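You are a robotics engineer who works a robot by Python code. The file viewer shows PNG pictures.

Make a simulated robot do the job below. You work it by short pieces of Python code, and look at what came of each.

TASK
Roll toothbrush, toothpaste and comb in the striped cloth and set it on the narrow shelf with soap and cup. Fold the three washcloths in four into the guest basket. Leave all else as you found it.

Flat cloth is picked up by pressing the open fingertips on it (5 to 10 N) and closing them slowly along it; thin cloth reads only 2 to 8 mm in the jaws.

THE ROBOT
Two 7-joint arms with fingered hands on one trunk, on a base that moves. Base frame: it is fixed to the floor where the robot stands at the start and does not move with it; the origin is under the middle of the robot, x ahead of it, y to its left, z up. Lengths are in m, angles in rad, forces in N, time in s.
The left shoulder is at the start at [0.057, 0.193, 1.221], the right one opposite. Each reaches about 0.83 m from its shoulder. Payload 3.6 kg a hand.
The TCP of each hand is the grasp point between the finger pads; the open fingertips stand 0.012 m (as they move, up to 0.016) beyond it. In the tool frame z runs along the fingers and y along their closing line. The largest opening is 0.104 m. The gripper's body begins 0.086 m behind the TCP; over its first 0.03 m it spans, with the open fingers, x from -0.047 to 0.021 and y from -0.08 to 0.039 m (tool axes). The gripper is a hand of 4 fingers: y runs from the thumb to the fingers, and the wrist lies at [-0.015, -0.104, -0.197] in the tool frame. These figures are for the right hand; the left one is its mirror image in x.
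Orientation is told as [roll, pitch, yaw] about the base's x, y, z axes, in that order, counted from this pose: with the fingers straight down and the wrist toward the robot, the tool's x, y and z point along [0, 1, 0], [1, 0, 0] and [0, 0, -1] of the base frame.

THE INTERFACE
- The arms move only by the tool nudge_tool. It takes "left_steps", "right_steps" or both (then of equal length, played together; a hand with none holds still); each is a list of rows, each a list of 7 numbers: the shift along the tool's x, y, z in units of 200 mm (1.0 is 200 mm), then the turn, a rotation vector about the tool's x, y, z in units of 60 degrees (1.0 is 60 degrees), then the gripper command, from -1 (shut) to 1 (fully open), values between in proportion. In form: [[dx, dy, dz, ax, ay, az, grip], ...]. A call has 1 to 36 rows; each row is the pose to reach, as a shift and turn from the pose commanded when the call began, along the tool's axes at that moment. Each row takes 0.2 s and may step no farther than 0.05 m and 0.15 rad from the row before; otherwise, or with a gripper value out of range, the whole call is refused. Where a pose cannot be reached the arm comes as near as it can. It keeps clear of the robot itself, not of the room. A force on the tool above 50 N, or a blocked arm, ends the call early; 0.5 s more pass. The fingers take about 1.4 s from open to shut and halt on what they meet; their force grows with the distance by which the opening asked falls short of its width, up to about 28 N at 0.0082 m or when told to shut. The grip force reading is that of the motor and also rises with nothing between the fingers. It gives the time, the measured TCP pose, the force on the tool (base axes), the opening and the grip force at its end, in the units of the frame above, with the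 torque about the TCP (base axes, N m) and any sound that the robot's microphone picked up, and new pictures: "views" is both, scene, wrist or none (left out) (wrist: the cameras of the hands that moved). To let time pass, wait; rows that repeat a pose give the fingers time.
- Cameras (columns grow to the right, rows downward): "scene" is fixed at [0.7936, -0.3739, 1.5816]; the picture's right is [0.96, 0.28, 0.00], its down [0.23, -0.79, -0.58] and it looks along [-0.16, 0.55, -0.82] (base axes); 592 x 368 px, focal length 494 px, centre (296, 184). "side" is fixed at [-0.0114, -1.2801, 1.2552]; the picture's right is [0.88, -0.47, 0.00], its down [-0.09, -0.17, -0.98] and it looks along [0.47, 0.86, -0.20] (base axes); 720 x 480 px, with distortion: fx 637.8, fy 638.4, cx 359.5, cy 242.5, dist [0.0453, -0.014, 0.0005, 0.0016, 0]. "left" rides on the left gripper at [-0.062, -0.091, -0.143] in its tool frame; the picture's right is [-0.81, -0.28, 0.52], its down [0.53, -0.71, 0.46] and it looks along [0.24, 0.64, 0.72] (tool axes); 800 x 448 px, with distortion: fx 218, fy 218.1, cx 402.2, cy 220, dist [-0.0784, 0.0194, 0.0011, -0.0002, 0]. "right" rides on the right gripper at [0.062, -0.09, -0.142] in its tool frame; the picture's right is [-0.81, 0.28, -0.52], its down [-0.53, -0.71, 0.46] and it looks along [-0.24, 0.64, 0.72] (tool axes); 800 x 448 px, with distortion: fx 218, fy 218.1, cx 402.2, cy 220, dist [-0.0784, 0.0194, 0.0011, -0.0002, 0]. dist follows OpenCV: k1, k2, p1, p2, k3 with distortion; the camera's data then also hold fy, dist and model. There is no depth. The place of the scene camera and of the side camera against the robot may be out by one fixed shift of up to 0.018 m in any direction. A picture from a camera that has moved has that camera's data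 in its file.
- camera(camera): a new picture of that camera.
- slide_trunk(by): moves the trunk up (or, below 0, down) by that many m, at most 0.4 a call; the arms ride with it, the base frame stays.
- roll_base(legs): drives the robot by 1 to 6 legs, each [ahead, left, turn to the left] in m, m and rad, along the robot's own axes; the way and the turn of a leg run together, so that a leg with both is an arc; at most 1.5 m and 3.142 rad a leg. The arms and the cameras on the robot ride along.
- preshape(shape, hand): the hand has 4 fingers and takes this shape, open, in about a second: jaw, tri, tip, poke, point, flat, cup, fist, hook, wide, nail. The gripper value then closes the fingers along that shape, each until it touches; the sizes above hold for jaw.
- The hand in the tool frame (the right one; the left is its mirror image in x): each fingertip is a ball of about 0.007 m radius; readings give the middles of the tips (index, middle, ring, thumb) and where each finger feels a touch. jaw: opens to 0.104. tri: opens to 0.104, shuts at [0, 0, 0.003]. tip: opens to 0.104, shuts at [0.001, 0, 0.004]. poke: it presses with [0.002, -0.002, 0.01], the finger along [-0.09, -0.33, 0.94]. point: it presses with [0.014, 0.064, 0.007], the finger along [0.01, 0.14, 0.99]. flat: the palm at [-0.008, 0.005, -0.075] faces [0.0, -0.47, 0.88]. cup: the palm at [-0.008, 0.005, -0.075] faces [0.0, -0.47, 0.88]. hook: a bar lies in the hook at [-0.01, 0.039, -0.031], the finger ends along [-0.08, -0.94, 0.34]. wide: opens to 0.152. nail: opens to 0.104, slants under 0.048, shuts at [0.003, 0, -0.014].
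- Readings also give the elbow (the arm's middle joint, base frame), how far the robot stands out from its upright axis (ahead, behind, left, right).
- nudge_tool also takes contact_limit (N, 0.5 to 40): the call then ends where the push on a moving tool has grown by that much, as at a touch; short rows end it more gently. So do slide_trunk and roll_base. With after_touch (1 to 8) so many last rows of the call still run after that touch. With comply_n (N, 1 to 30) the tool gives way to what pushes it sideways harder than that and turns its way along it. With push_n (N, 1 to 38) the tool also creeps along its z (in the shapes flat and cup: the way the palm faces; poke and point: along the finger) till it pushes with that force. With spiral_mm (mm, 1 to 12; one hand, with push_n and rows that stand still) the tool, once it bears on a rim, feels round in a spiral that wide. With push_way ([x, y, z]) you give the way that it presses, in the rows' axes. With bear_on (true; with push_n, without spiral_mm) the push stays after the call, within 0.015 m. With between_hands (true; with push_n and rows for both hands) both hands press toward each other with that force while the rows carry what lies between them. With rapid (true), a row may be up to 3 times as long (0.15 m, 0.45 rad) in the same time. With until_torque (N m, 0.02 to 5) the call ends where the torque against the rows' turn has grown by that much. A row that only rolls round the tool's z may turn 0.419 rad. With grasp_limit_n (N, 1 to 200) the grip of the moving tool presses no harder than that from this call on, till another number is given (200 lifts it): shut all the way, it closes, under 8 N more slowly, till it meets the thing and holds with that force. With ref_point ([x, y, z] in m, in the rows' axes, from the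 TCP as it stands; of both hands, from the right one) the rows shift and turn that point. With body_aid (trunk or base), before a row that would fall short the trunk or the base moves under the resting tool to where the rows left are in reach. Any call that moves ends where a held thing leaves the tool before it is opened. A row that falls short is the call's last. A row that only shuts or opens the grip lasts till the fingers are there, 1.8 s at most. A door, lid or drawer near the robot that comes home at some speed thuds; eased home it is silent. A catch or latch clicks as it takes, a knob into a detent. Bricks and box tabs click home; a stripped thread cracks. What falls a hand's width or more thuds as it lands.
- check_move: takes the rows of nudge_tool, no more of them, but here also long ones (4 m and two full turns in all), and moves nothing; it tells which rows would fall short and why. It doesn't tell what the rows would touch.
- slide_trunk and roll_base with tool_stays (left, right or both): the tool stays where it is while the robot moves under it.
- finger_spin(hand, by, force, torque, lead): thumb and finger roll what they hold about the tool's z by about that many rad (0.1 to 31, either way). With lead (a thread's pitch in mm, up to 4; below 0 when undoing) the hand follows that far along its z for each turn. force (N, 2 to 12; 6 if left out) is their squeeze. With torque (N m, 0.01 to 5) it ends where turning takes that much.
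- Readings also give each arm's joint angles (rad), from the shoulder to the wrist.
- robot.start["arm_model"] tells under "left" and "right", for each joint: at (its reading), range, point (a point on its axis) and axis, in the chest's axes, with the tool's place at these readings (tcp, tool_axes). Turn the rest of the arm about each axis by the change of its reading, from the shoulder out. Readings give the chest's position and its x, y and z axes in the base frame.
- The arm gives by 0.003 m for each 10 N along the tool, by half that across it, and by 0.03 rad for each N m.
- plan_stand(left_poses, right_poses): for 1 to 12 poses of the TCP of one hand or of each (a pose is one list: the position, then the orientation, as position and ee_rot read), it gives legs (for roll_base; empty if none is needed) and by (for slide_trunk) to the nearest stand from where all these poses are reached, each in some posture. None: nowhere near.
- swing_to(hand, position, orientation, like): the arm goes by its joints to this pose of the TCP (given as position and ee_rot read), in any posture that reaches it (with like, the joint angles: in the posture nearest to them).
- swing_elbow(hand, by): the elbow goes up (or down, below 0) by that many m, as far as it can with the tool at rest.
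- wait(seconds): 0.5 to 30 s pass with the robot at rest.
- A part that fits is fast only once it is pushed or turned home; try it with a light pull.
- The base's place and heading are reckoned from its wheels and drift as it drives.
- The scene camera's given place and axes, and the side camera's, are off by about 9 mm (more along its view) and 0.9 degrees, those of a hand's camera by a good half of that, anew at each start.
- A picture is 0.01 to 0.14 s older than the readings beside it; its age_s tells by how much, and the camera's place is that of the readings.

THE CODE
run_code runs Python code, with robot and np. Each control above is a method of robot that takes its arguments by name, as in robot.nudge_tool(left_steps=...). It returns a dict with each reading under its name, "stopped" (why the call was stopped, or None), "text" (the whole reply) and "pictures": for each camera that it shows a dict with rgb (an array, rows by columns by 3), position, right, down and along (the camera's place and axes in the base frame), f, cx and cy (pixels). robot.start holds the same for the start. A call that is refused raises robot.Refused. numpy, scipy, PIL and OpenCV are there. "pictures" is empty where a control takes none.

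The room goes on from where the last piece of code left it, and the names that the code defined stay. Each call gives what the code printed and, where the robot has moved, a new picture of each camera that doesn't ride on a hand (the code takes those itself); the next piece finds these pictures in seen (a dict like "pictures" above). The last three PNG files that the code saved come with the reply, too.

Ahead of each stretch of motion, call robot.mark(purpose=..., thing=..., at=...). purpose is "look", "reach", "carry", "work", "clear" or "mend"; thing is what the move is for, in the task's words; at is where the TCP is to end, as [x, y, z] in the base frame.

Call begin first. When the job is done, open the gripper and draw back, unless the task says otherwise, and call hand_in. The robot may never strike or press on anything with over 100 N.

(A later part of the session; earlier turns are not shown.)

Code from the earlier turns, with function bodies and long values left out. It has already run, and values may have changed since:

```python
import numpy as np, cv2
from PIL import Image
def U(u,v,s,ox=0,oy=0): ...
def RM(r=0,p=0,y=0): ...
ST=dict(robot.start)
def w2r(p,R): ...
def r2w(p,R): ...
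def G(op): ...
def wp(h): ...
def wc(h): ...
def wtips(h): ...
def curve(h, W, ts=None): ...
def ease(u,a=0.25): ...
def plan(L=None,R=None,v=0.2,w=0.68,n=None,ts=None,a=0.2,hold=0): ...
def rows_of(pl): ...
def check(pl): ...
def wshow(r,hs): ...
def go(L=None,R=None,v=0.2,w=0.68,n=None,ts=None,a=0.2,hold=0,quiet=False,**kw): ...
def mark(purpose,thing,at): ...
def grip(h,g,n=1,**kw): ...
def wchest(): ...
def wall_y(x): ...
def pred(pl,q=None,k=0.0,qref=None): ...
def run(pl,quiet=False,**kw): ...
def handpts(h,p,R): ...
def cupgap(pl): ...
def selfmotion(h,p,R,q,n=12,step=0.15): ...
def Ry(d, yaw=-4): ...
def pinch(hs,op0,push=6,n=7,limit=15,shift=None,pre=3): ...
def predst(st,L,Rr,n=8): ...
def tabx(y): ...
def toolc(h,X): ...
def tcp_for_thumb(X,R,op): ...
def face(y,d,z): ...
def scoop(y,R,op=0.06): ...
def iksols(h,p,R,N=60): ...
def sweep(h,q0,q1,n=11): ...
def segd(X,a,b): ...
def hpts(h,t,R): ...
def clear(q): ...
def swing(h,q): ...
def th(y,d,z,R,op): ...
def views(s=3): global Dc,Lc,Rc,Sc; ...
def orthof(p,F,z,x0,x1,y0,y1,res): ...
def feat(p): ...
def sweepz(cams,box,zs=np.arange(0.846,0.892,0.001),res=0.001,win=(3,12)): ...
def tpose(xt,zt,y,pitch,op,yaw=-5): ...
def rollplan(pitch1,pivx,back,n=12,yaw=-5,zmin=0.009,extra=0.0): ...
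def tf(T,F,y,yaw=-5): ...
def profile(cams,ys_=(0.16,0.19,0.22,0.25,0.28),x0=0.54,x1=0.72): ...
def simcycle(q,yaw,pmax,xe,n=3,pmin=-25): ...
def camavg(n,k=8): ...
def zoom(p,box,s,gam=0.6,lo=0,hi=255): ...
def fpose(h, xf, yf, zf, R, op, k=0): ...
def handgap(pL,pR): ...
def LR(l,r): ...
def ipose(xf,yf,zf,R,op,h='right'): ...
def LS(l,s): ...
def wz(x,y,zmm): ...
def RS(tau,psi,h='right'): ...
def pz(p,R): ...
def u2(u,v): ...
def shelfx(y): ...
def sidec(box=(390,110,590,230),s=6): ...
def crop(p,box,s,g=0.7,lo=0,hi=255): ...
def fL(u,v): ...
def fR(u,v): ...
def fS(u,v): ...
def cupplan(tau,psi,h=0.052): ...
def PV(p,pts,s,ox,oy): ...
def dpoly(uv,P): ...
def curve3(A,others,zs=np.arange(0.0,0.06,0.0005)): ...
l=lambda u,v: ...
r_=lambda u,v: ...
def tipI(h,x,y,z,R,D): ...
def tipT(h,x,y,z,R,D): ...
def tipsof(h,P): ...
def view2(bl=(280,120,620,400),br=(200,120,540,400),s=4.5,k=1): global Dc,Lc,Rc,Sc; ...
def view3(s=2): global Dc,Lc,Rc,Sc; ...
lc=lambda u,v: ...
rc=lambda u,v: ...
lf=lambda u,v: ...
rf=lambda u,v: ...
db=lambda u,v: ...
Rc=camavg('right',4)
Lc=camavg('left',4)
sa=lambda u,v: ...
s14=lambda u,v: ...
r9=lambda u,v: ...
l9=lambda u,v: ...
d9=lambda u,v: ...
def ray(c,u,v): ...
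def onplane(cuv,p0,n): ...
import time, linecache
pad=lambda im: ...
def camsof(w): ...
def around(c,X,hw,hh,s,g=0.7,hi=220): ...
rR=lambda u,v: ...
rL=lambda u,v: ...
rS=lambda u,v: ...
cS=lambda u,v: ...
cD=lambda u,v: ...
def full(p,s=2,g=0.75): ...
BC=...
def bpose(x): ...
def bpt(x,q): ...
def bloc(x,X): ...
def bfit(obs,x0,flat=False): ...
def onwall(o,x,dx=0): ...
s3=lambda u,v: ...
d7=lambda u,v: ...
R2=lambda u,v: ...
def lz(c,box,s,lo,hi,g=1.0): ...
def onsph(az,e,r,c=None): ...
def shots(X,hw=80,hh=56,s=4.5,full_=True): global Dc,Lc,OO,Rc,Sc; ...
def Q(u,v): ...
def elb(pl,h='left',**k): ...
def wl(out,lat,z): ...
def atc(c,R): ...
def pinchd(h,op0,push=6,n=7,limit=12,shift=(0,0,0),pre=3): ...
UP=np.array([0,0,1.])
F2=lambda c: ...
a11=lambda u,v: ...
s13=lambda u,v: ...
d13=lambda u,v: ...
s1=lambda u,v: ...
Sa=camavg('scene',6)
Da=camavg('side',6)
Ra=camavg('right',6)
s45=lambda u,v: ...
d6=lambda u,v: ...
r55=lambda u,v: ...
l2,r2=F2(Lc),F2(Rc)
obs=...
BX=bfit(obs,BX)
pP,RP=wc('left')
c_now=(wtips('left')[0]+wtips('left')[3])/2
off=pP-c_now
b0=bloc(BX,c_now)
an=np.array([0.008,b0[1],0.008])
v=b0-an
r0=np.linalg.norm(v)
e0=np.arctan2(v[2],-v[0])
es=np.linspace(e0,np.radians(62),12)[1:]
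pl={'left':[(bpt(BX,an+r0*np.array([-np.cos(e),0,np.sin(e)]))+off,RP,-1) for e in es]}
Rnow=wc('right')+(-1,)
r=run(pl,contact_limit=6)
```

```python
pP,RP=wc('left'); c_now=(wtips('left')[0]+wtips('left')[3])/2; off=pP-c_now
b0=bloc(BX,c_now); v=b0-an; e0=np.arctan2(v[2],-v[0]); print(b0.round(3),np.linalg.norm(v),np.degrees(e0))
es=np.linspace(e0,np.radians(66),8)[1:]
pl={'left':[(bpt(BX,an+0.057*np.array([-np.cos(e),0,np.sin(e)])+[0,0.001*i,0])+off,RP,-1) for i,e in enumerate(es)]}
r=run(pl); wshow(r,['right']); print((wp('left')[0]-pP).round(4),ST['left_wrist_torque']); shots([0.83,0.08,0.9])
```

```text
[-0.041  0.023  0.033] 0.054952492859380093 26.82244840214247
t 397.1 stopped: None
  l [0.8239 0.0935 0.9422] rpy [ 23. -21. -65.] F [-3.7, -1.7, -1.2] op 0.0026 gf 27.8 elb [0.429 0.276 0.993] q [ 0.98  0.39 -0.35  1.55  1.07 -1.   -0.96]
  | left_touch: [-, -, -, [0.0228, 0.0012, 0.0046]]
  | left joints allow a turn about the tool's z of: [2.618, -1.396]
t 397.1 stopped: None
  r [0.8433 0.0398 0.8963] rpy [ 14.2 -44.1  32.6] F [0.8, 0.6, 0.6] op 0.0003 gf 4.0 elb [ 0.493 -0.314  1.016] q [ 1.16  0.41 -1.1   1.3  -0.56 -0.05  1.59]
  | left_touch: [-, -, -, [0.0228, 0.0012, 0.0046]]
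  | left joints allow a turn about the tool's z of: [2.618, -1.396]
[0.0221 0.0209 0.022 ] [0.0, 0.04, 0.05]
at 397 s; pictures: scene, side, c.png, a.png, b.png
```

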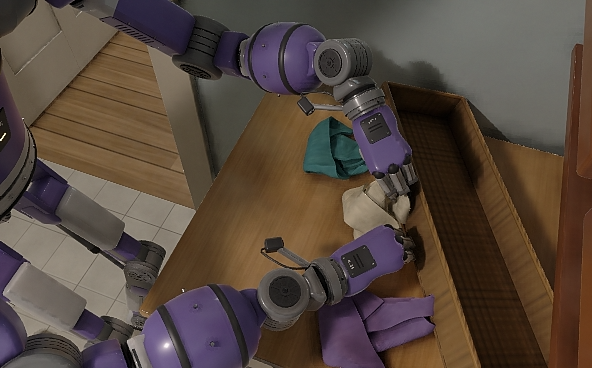

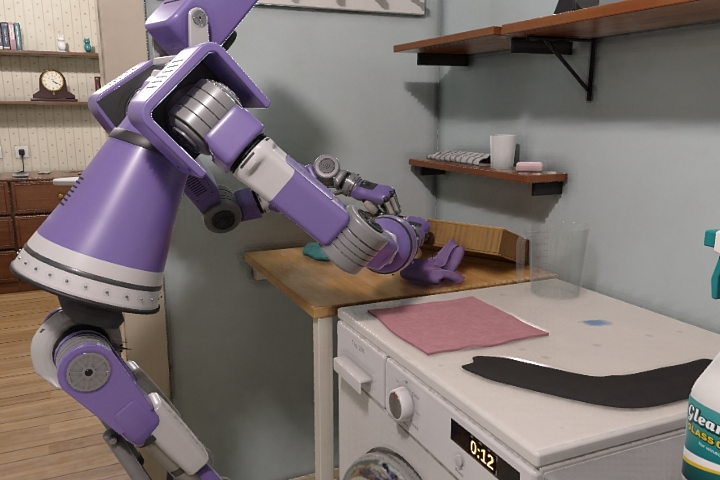

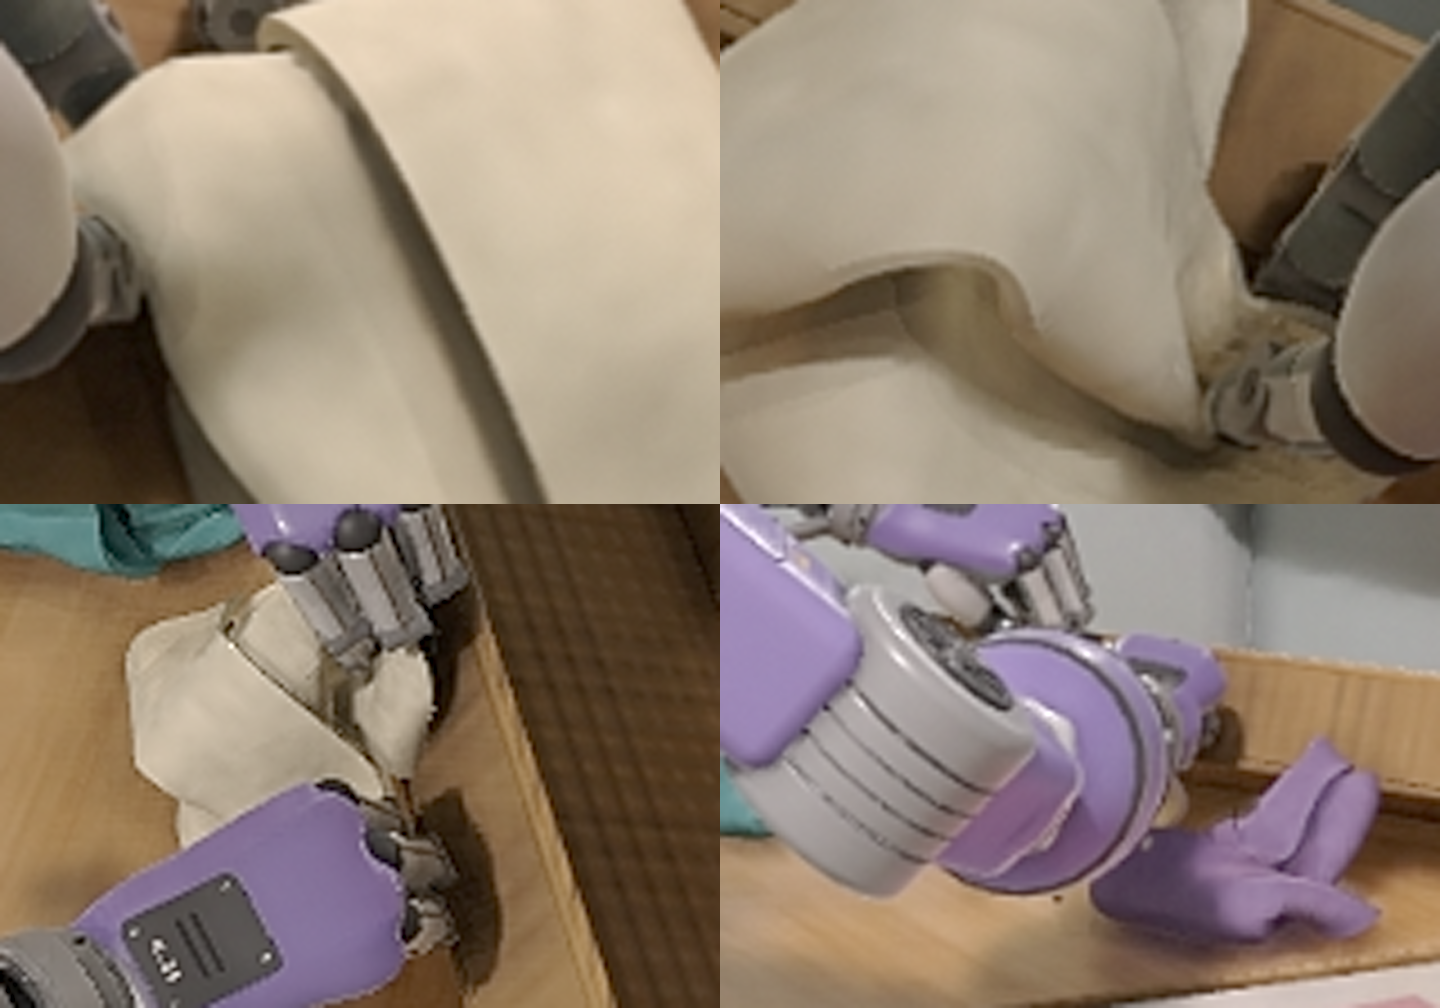

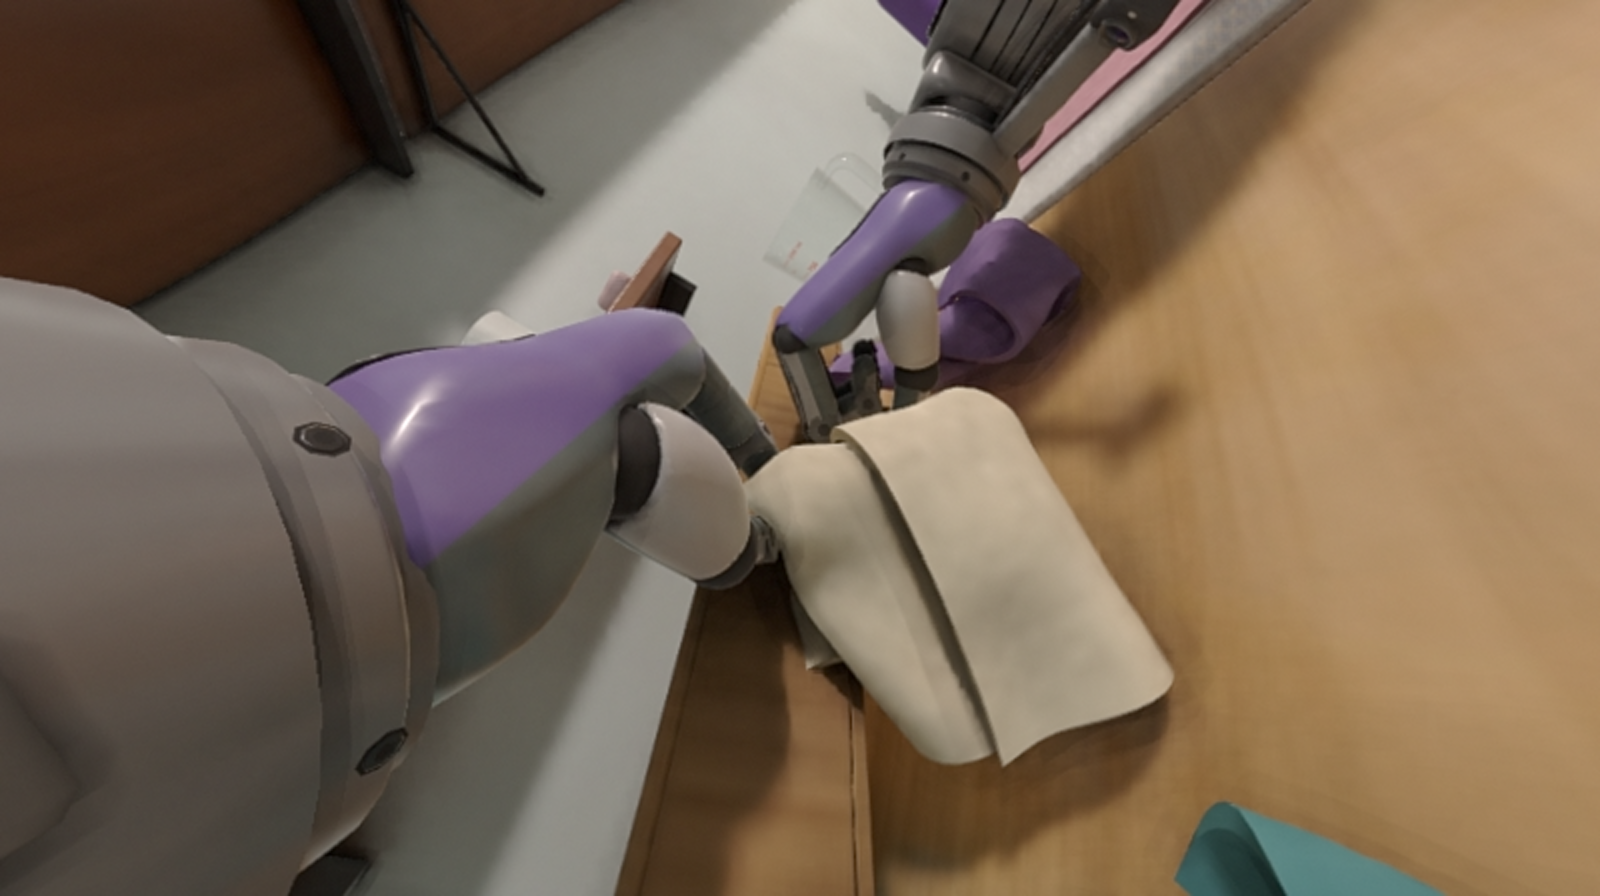

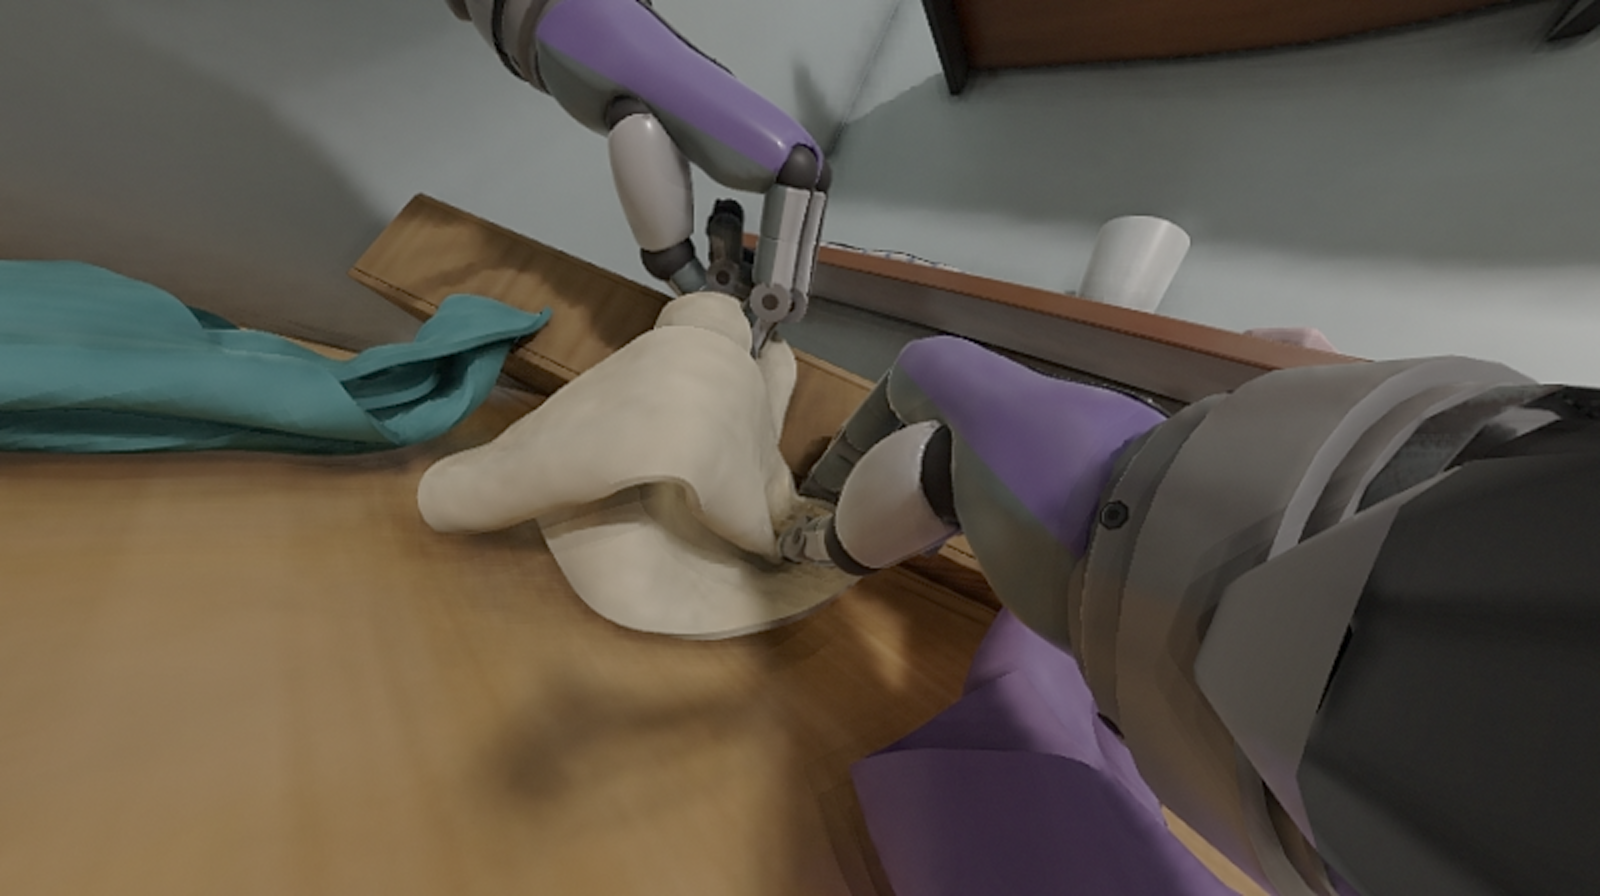

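```python
Sa=camavg('scene',6); Da=camavg('side',8); Ra=camavg('right',8)
Image.fromarray(lz(Ra,(165,85,335,235),8,0,120,0.7)).save('a.png')
Image.fromarray(lz(Da,(400,205,550,295),10,0,220,0.7)).save('b.png')
Image.fromarray(lz(Sa,(280,70,580,368),4.3,0,200,0.7)).save('c.png')
print(wtips('left'))
```

```text
[[0.81688075 0.09780263 0.94029392]
 [0.79972103 0.10664105 0.99503802]
 [0.80909763 0.11953615 1.00678006]
 [0.83527489 0.10002818 0.95097065]]
at 397 s; pictures: a.png, b.png, c.png
```

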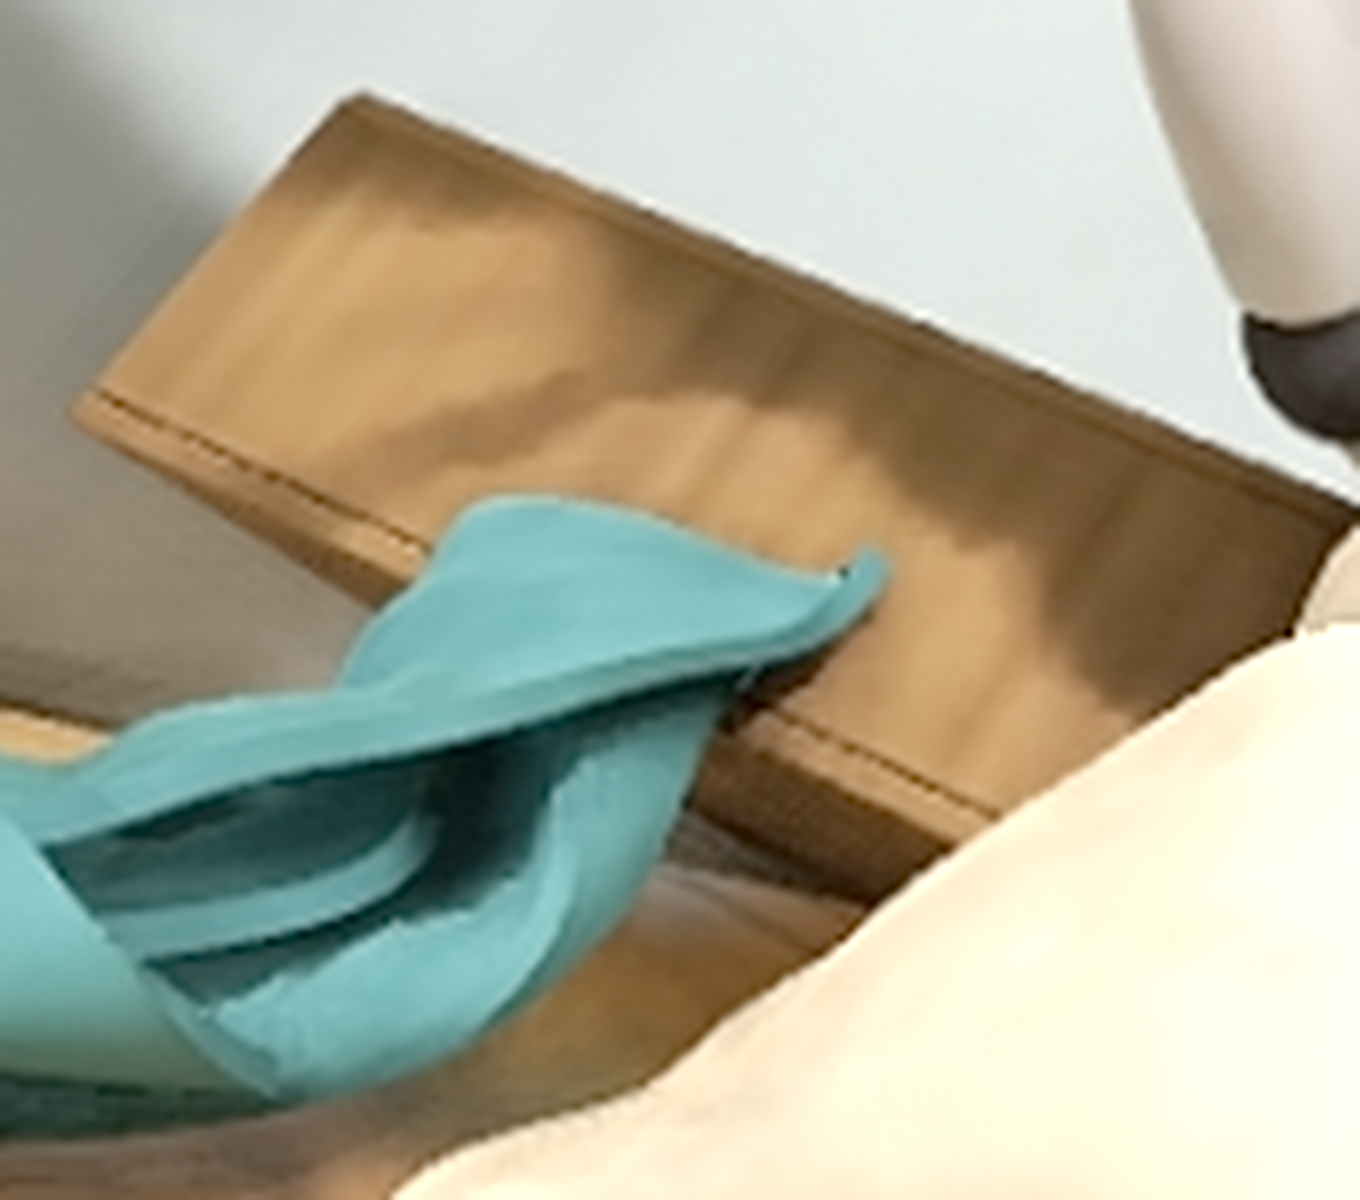

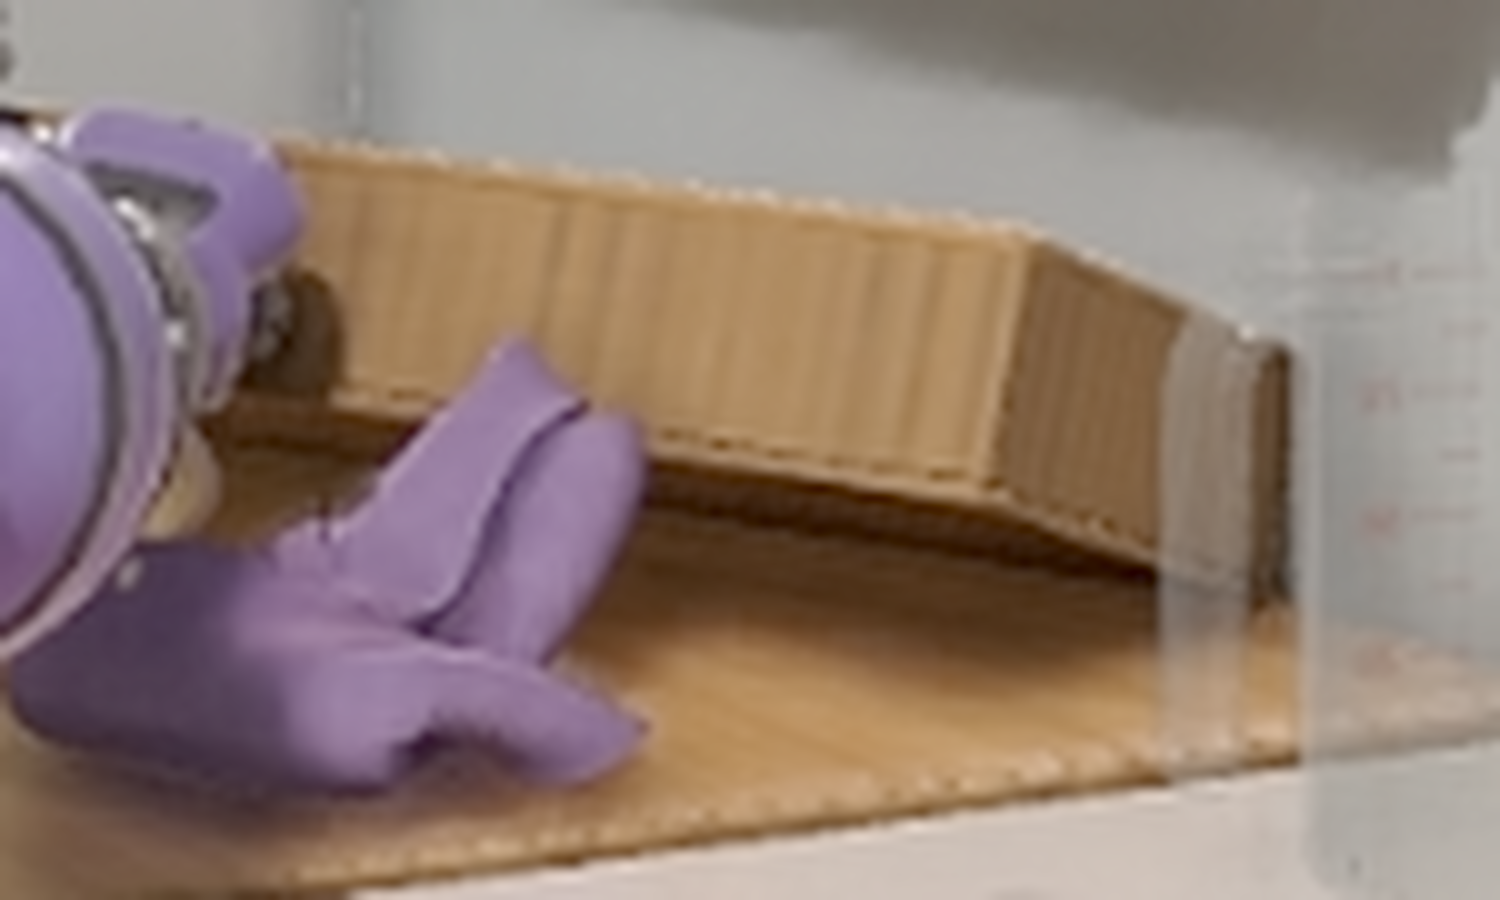

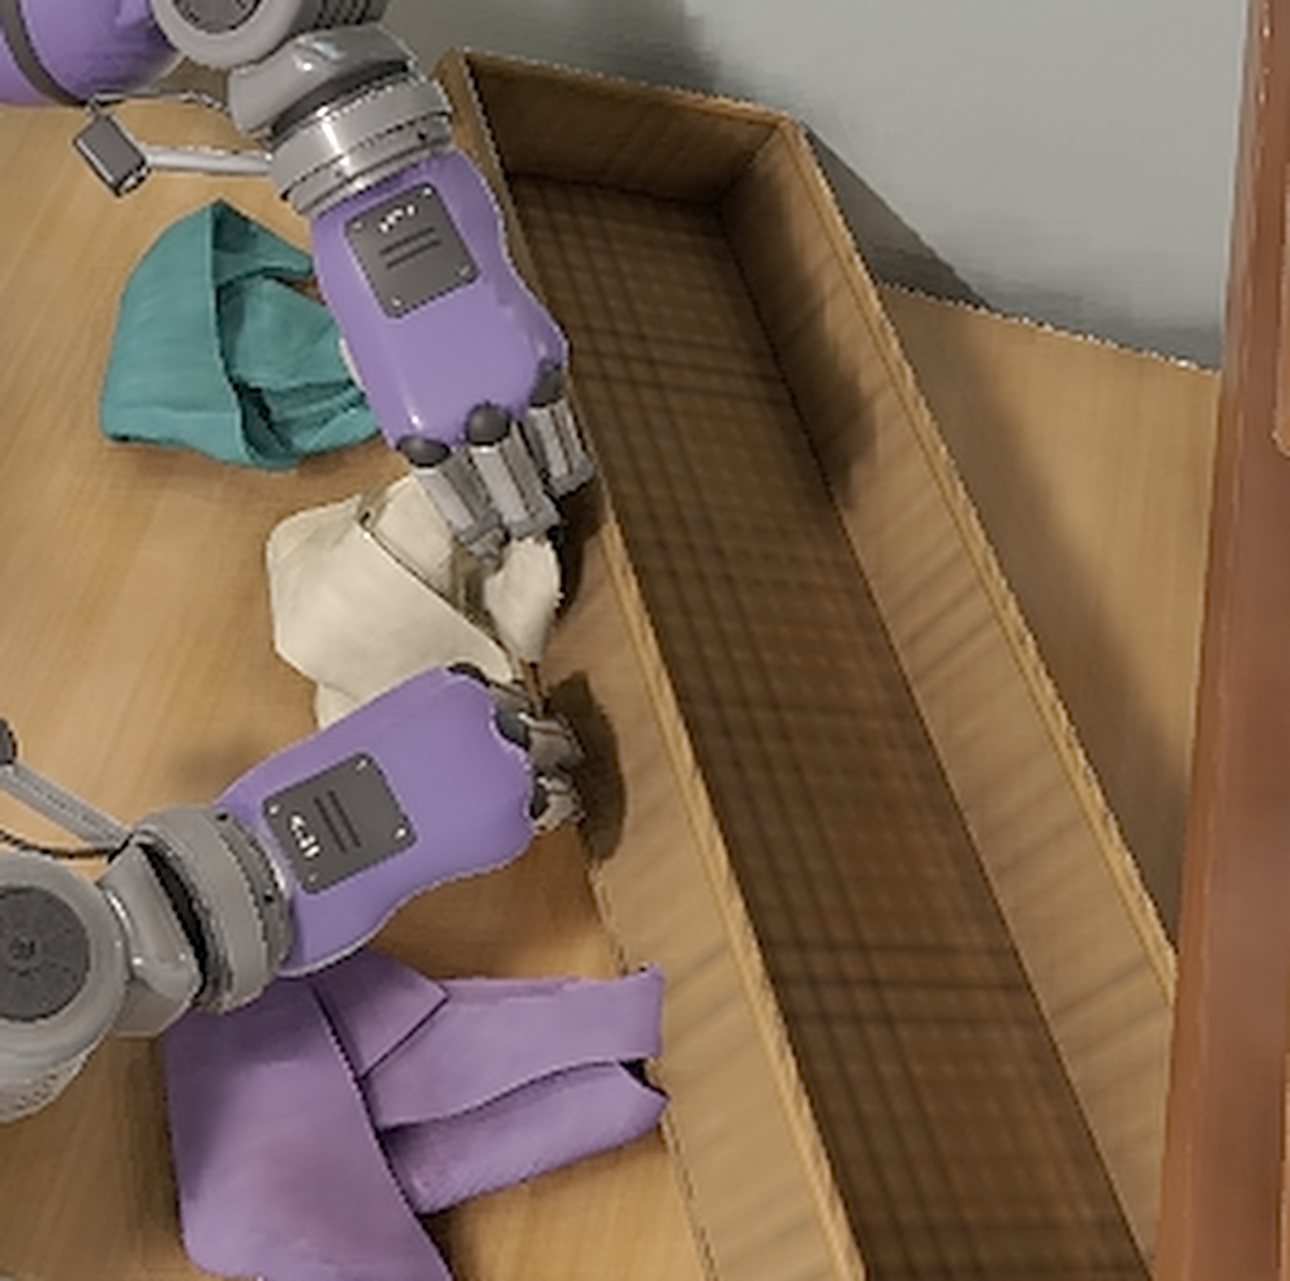

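```python
nW=np.array([np.cos(np.radians(24.7)),np.sin(np.radians(24.7)),0]); lW=np.cross(UP,nW)
pP,RP=wc('left'); pr,Rr=wc('right')
r=go(L=[(pP-0.016*nW+0.006*UP,RP,-1)],R=[(pr-0.016*nW-0.008*lW,Rr,-1)],n=7,hold=2); time.sleep(0.5)
print(ST['left_wrist_torque']); shots([0.83,0.08,0.9])
```

```text
t 399.3 stopped: None
  l [0.811  0.0879 0.949 ] rpy [ 23.  -21.  -64.9] F [0.3, -0.8, -1.5] op 0.0026 gf 28.4 elb [0.42  0.286 0.985] q [ 0.96  0.41 -0.35  1.63  1.04 -1.02 -0.9 ]
  r [0.8333 0.0261 0.8967] rpy [ 14.3 -44.2  32.3] F [1.1, -0.7, 0.5] op 0.0003 gf 3.2 elb [ 0.484 -0.33   1.013] q [ 1.14  0.47 -1.1   1.37 -0.55 -0.06  1.59]
  | left_mean force: [0.55, -0.17, -2.43]
  | right_mean force: [0.17, -0.25, 0.01]
  | left joints allow a turn about the tool's z of: [2.793, -1.396]
  | right joints allow a turn about the tool's z of: [3.665, -5.061]
[-0.02, 0.0, 0.03]
at 399 s; pictures: scene, side, c.png, a.png, b.png
```

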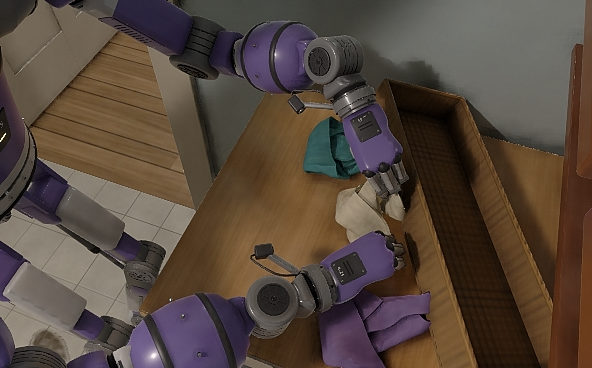

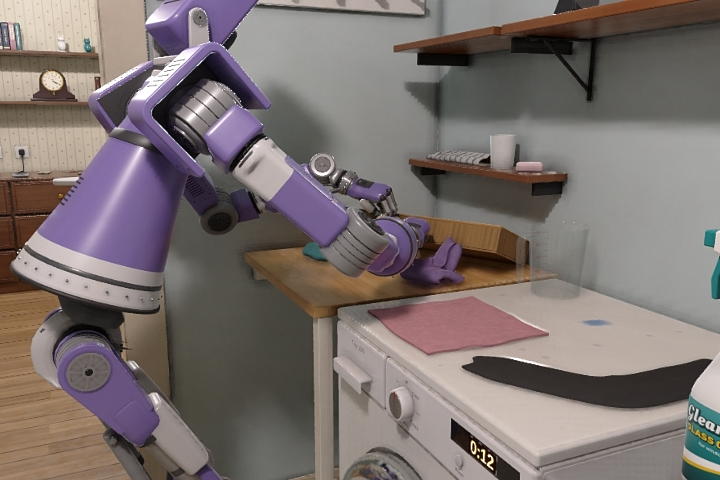

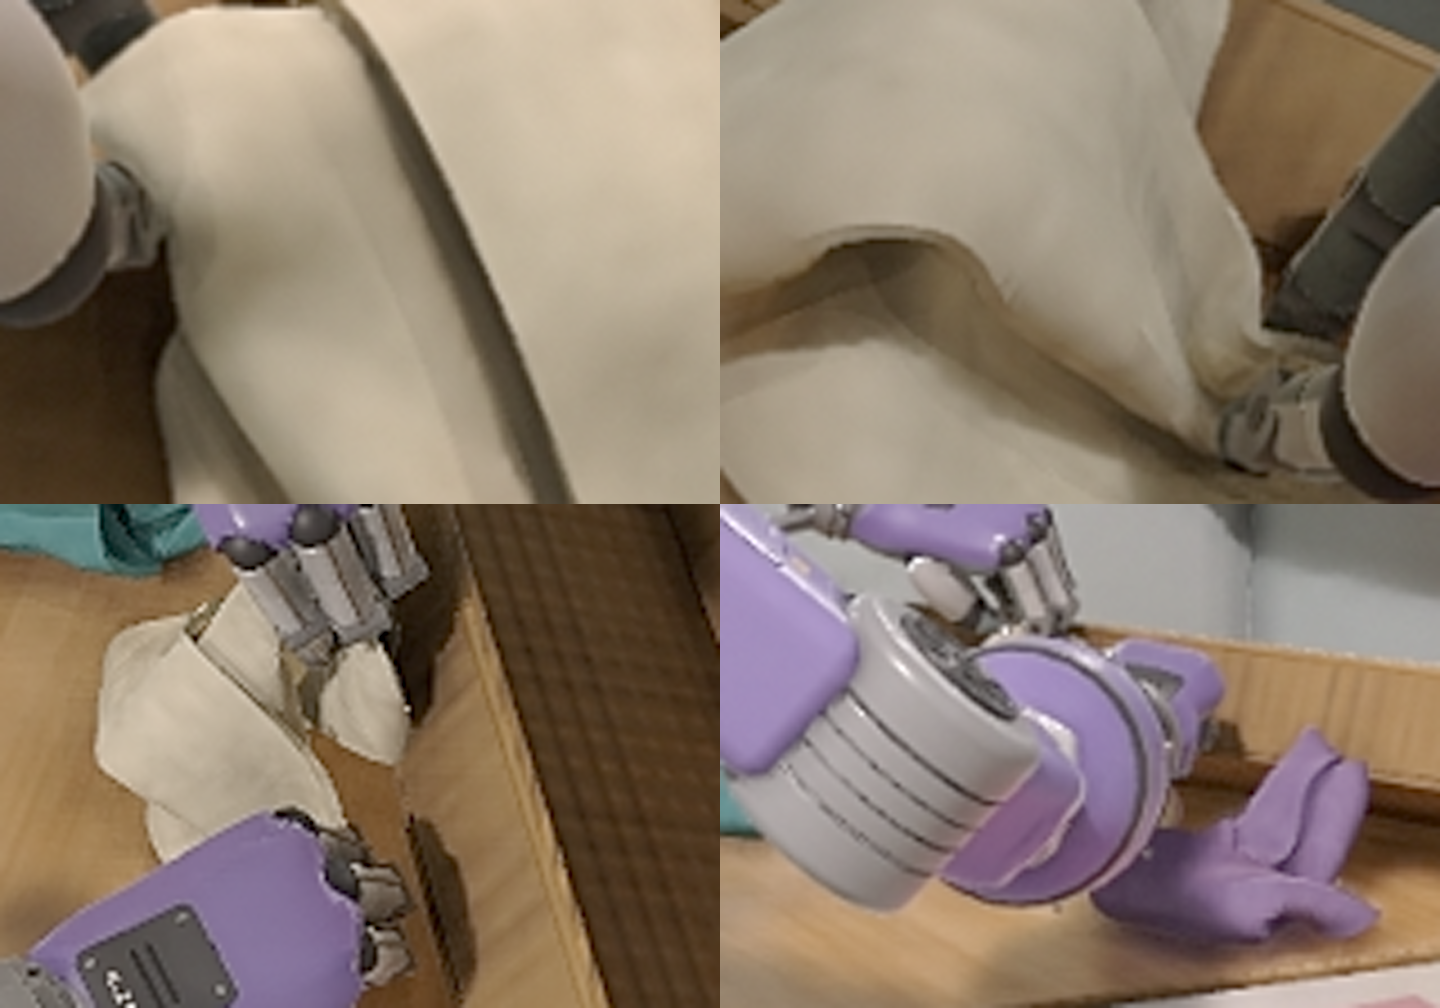

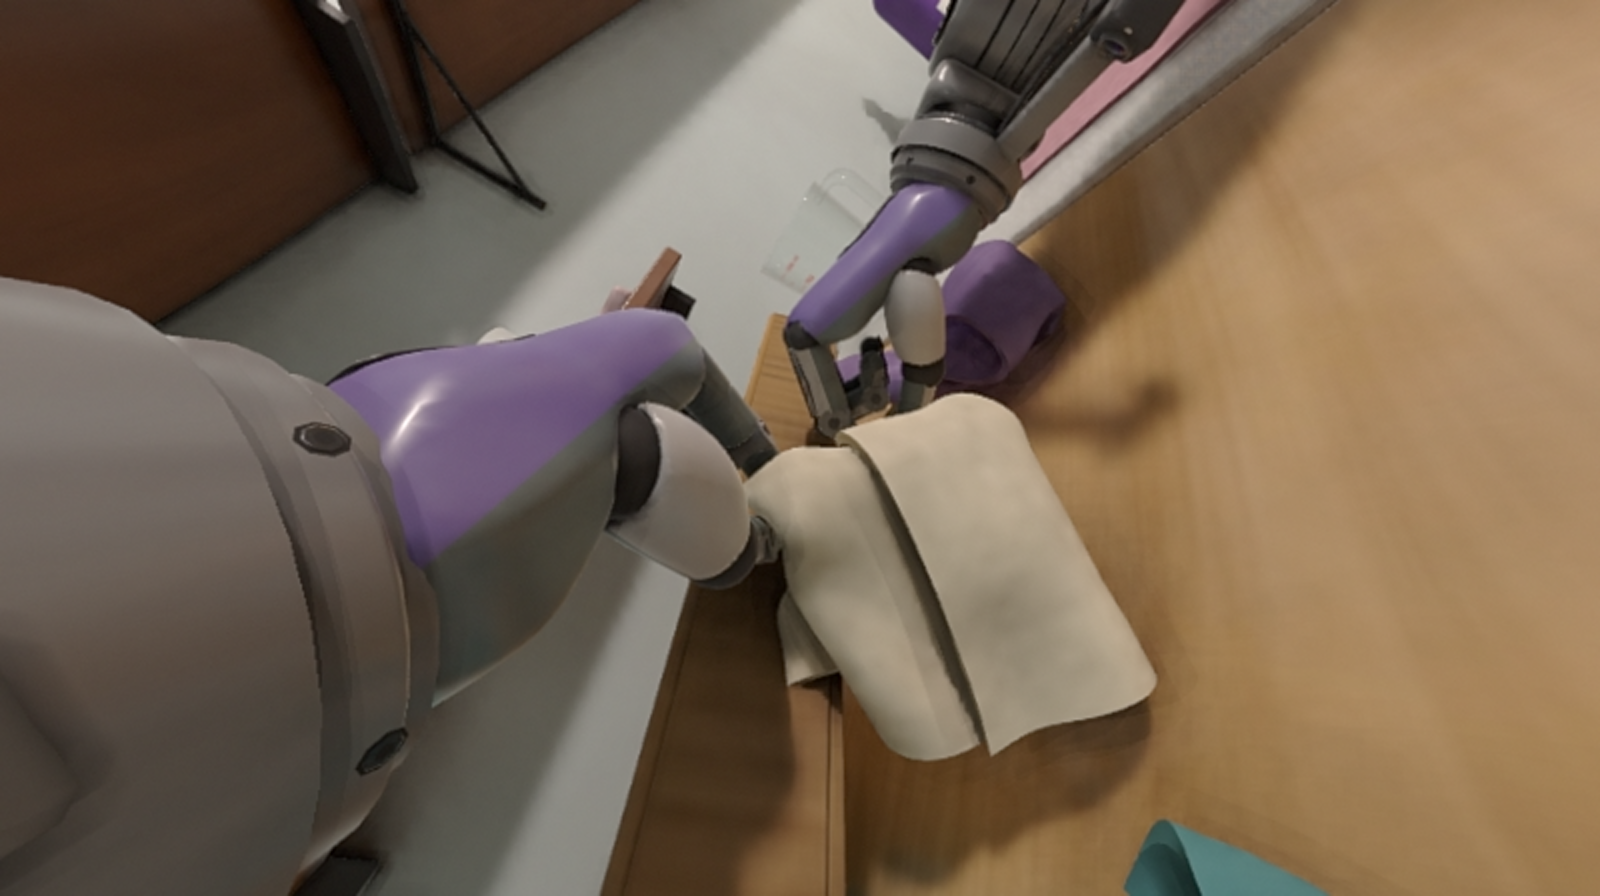

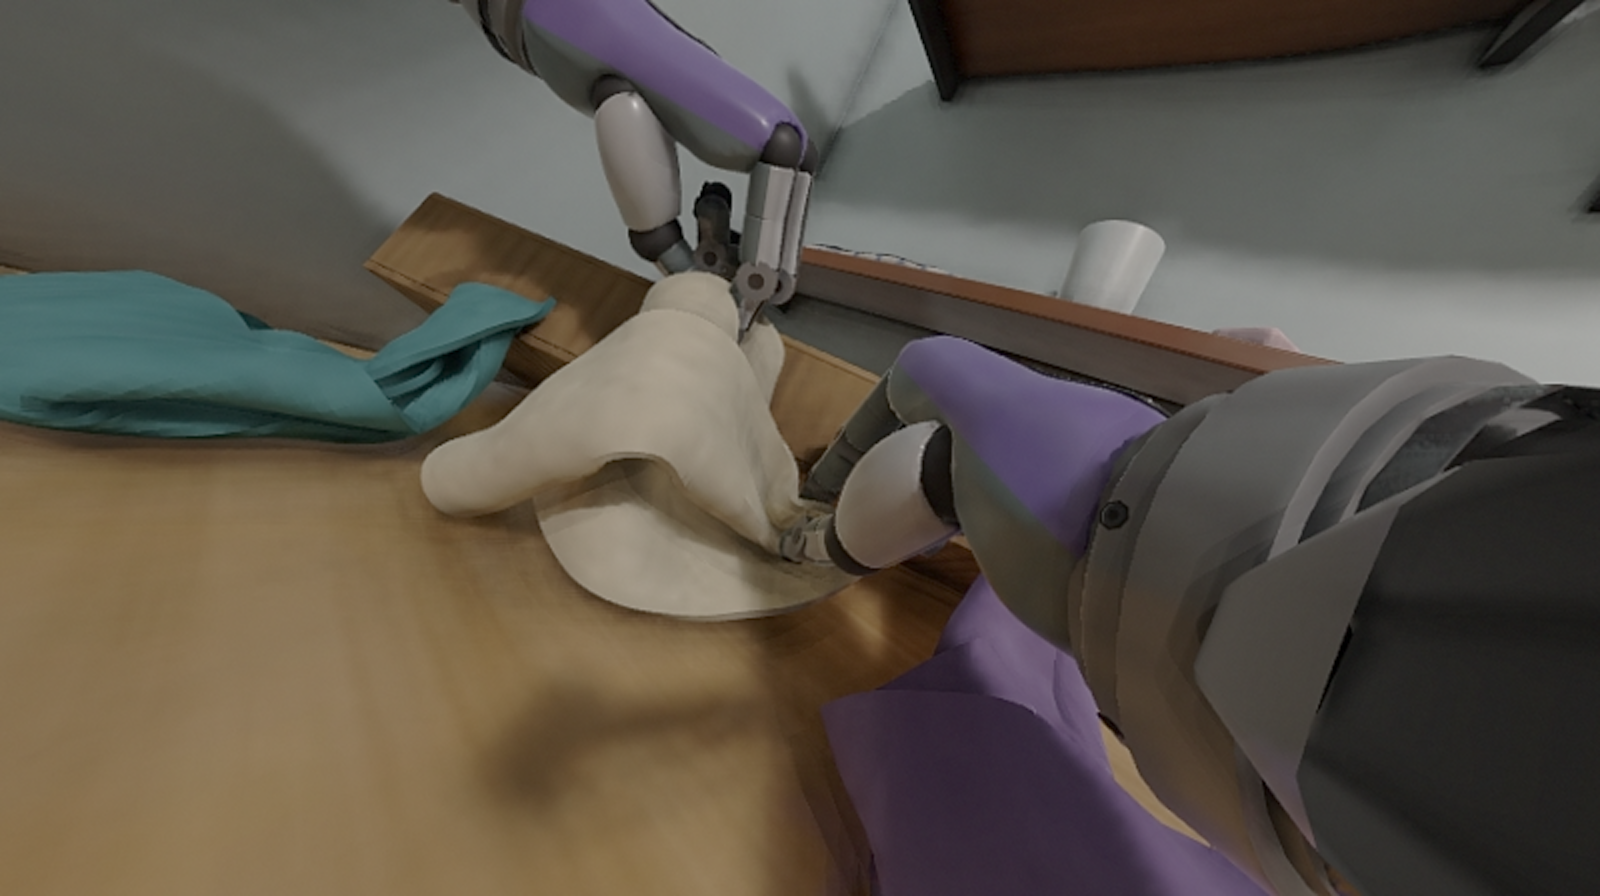

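```python
pP,RP=wc('left'); pr,Rr=wc('right')
LT=(pP-0.012*nW-0.05*UP,RM(24,-18,-65),-1)
R1=(pr-0.05*nW+0.012*UP,RM(10,-36,30),-1); R2=(np.array([0.70,-0.005,0.895]),RM(3,-12,25),-1)
pl=plan(L=[LT],R=[R1,R2],v=0.09,hold=1); print(len(pl['left']),min(handgap(a,b) for a,b in zip(pl['left'],pl['right'])),max(np.linalg.norm(a[0]-b[0]) for a,b in zip(pl['left'],pl['right']))); pred(pl)
mark('mend','set the basket down',LT[0])
r=run(pl); time.sleep(0.5); shots([0.83,0.08,0.88])
```

```text
12 0.0064076951516447225 0.13270875025309933
left end q [ 0.88  0.39 -0.39  1.61  0.97 -0.95 -0.94] err 0.0000 elbow end [0.405 0.275 0.973] min wall gap elbow 0.042 wrist 0.102 min elbow z 0.973
right end q [ 1.61  0.62 -1.68  2.02  0.33 -1.06  1.37] err 0.0001 elbow end [ 0.536 -0.369  1.12 ] min wall gap elbow 0.658 wrist 0.406 min elbow z 1.026
t 402.2 stopped: None
  l [0.7999 0.0811 0.8996] rpy [ 24.  -18.3 -65. ] F [0.1, -0.3, 0.1] op 0.0026 gf 27.0 elb [0.403 0.276 0.974] q [ 0.88  0.39 -0.39  1.62  0.98 -0.94 -0.94]
  r [ 0.7    -0.0049  0.8913] rpy [  3.2 -13.   24.4] F [-0.1, 0.1, -0.3] op 0.0003 gf 3.8 elb [ 0.53  -0.371  1.103] q [ 1.53  0.62 -1.62  2.02  0.28 -1.07  1.34]
  | left joints allow a turn about the tool's z of: [3.142, -1.222]
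  | right joints allow a turn about the tool's z of: [1.92, -1.047]
at 402 s; pictures: scene, side, c.png, a.png, b.png
```

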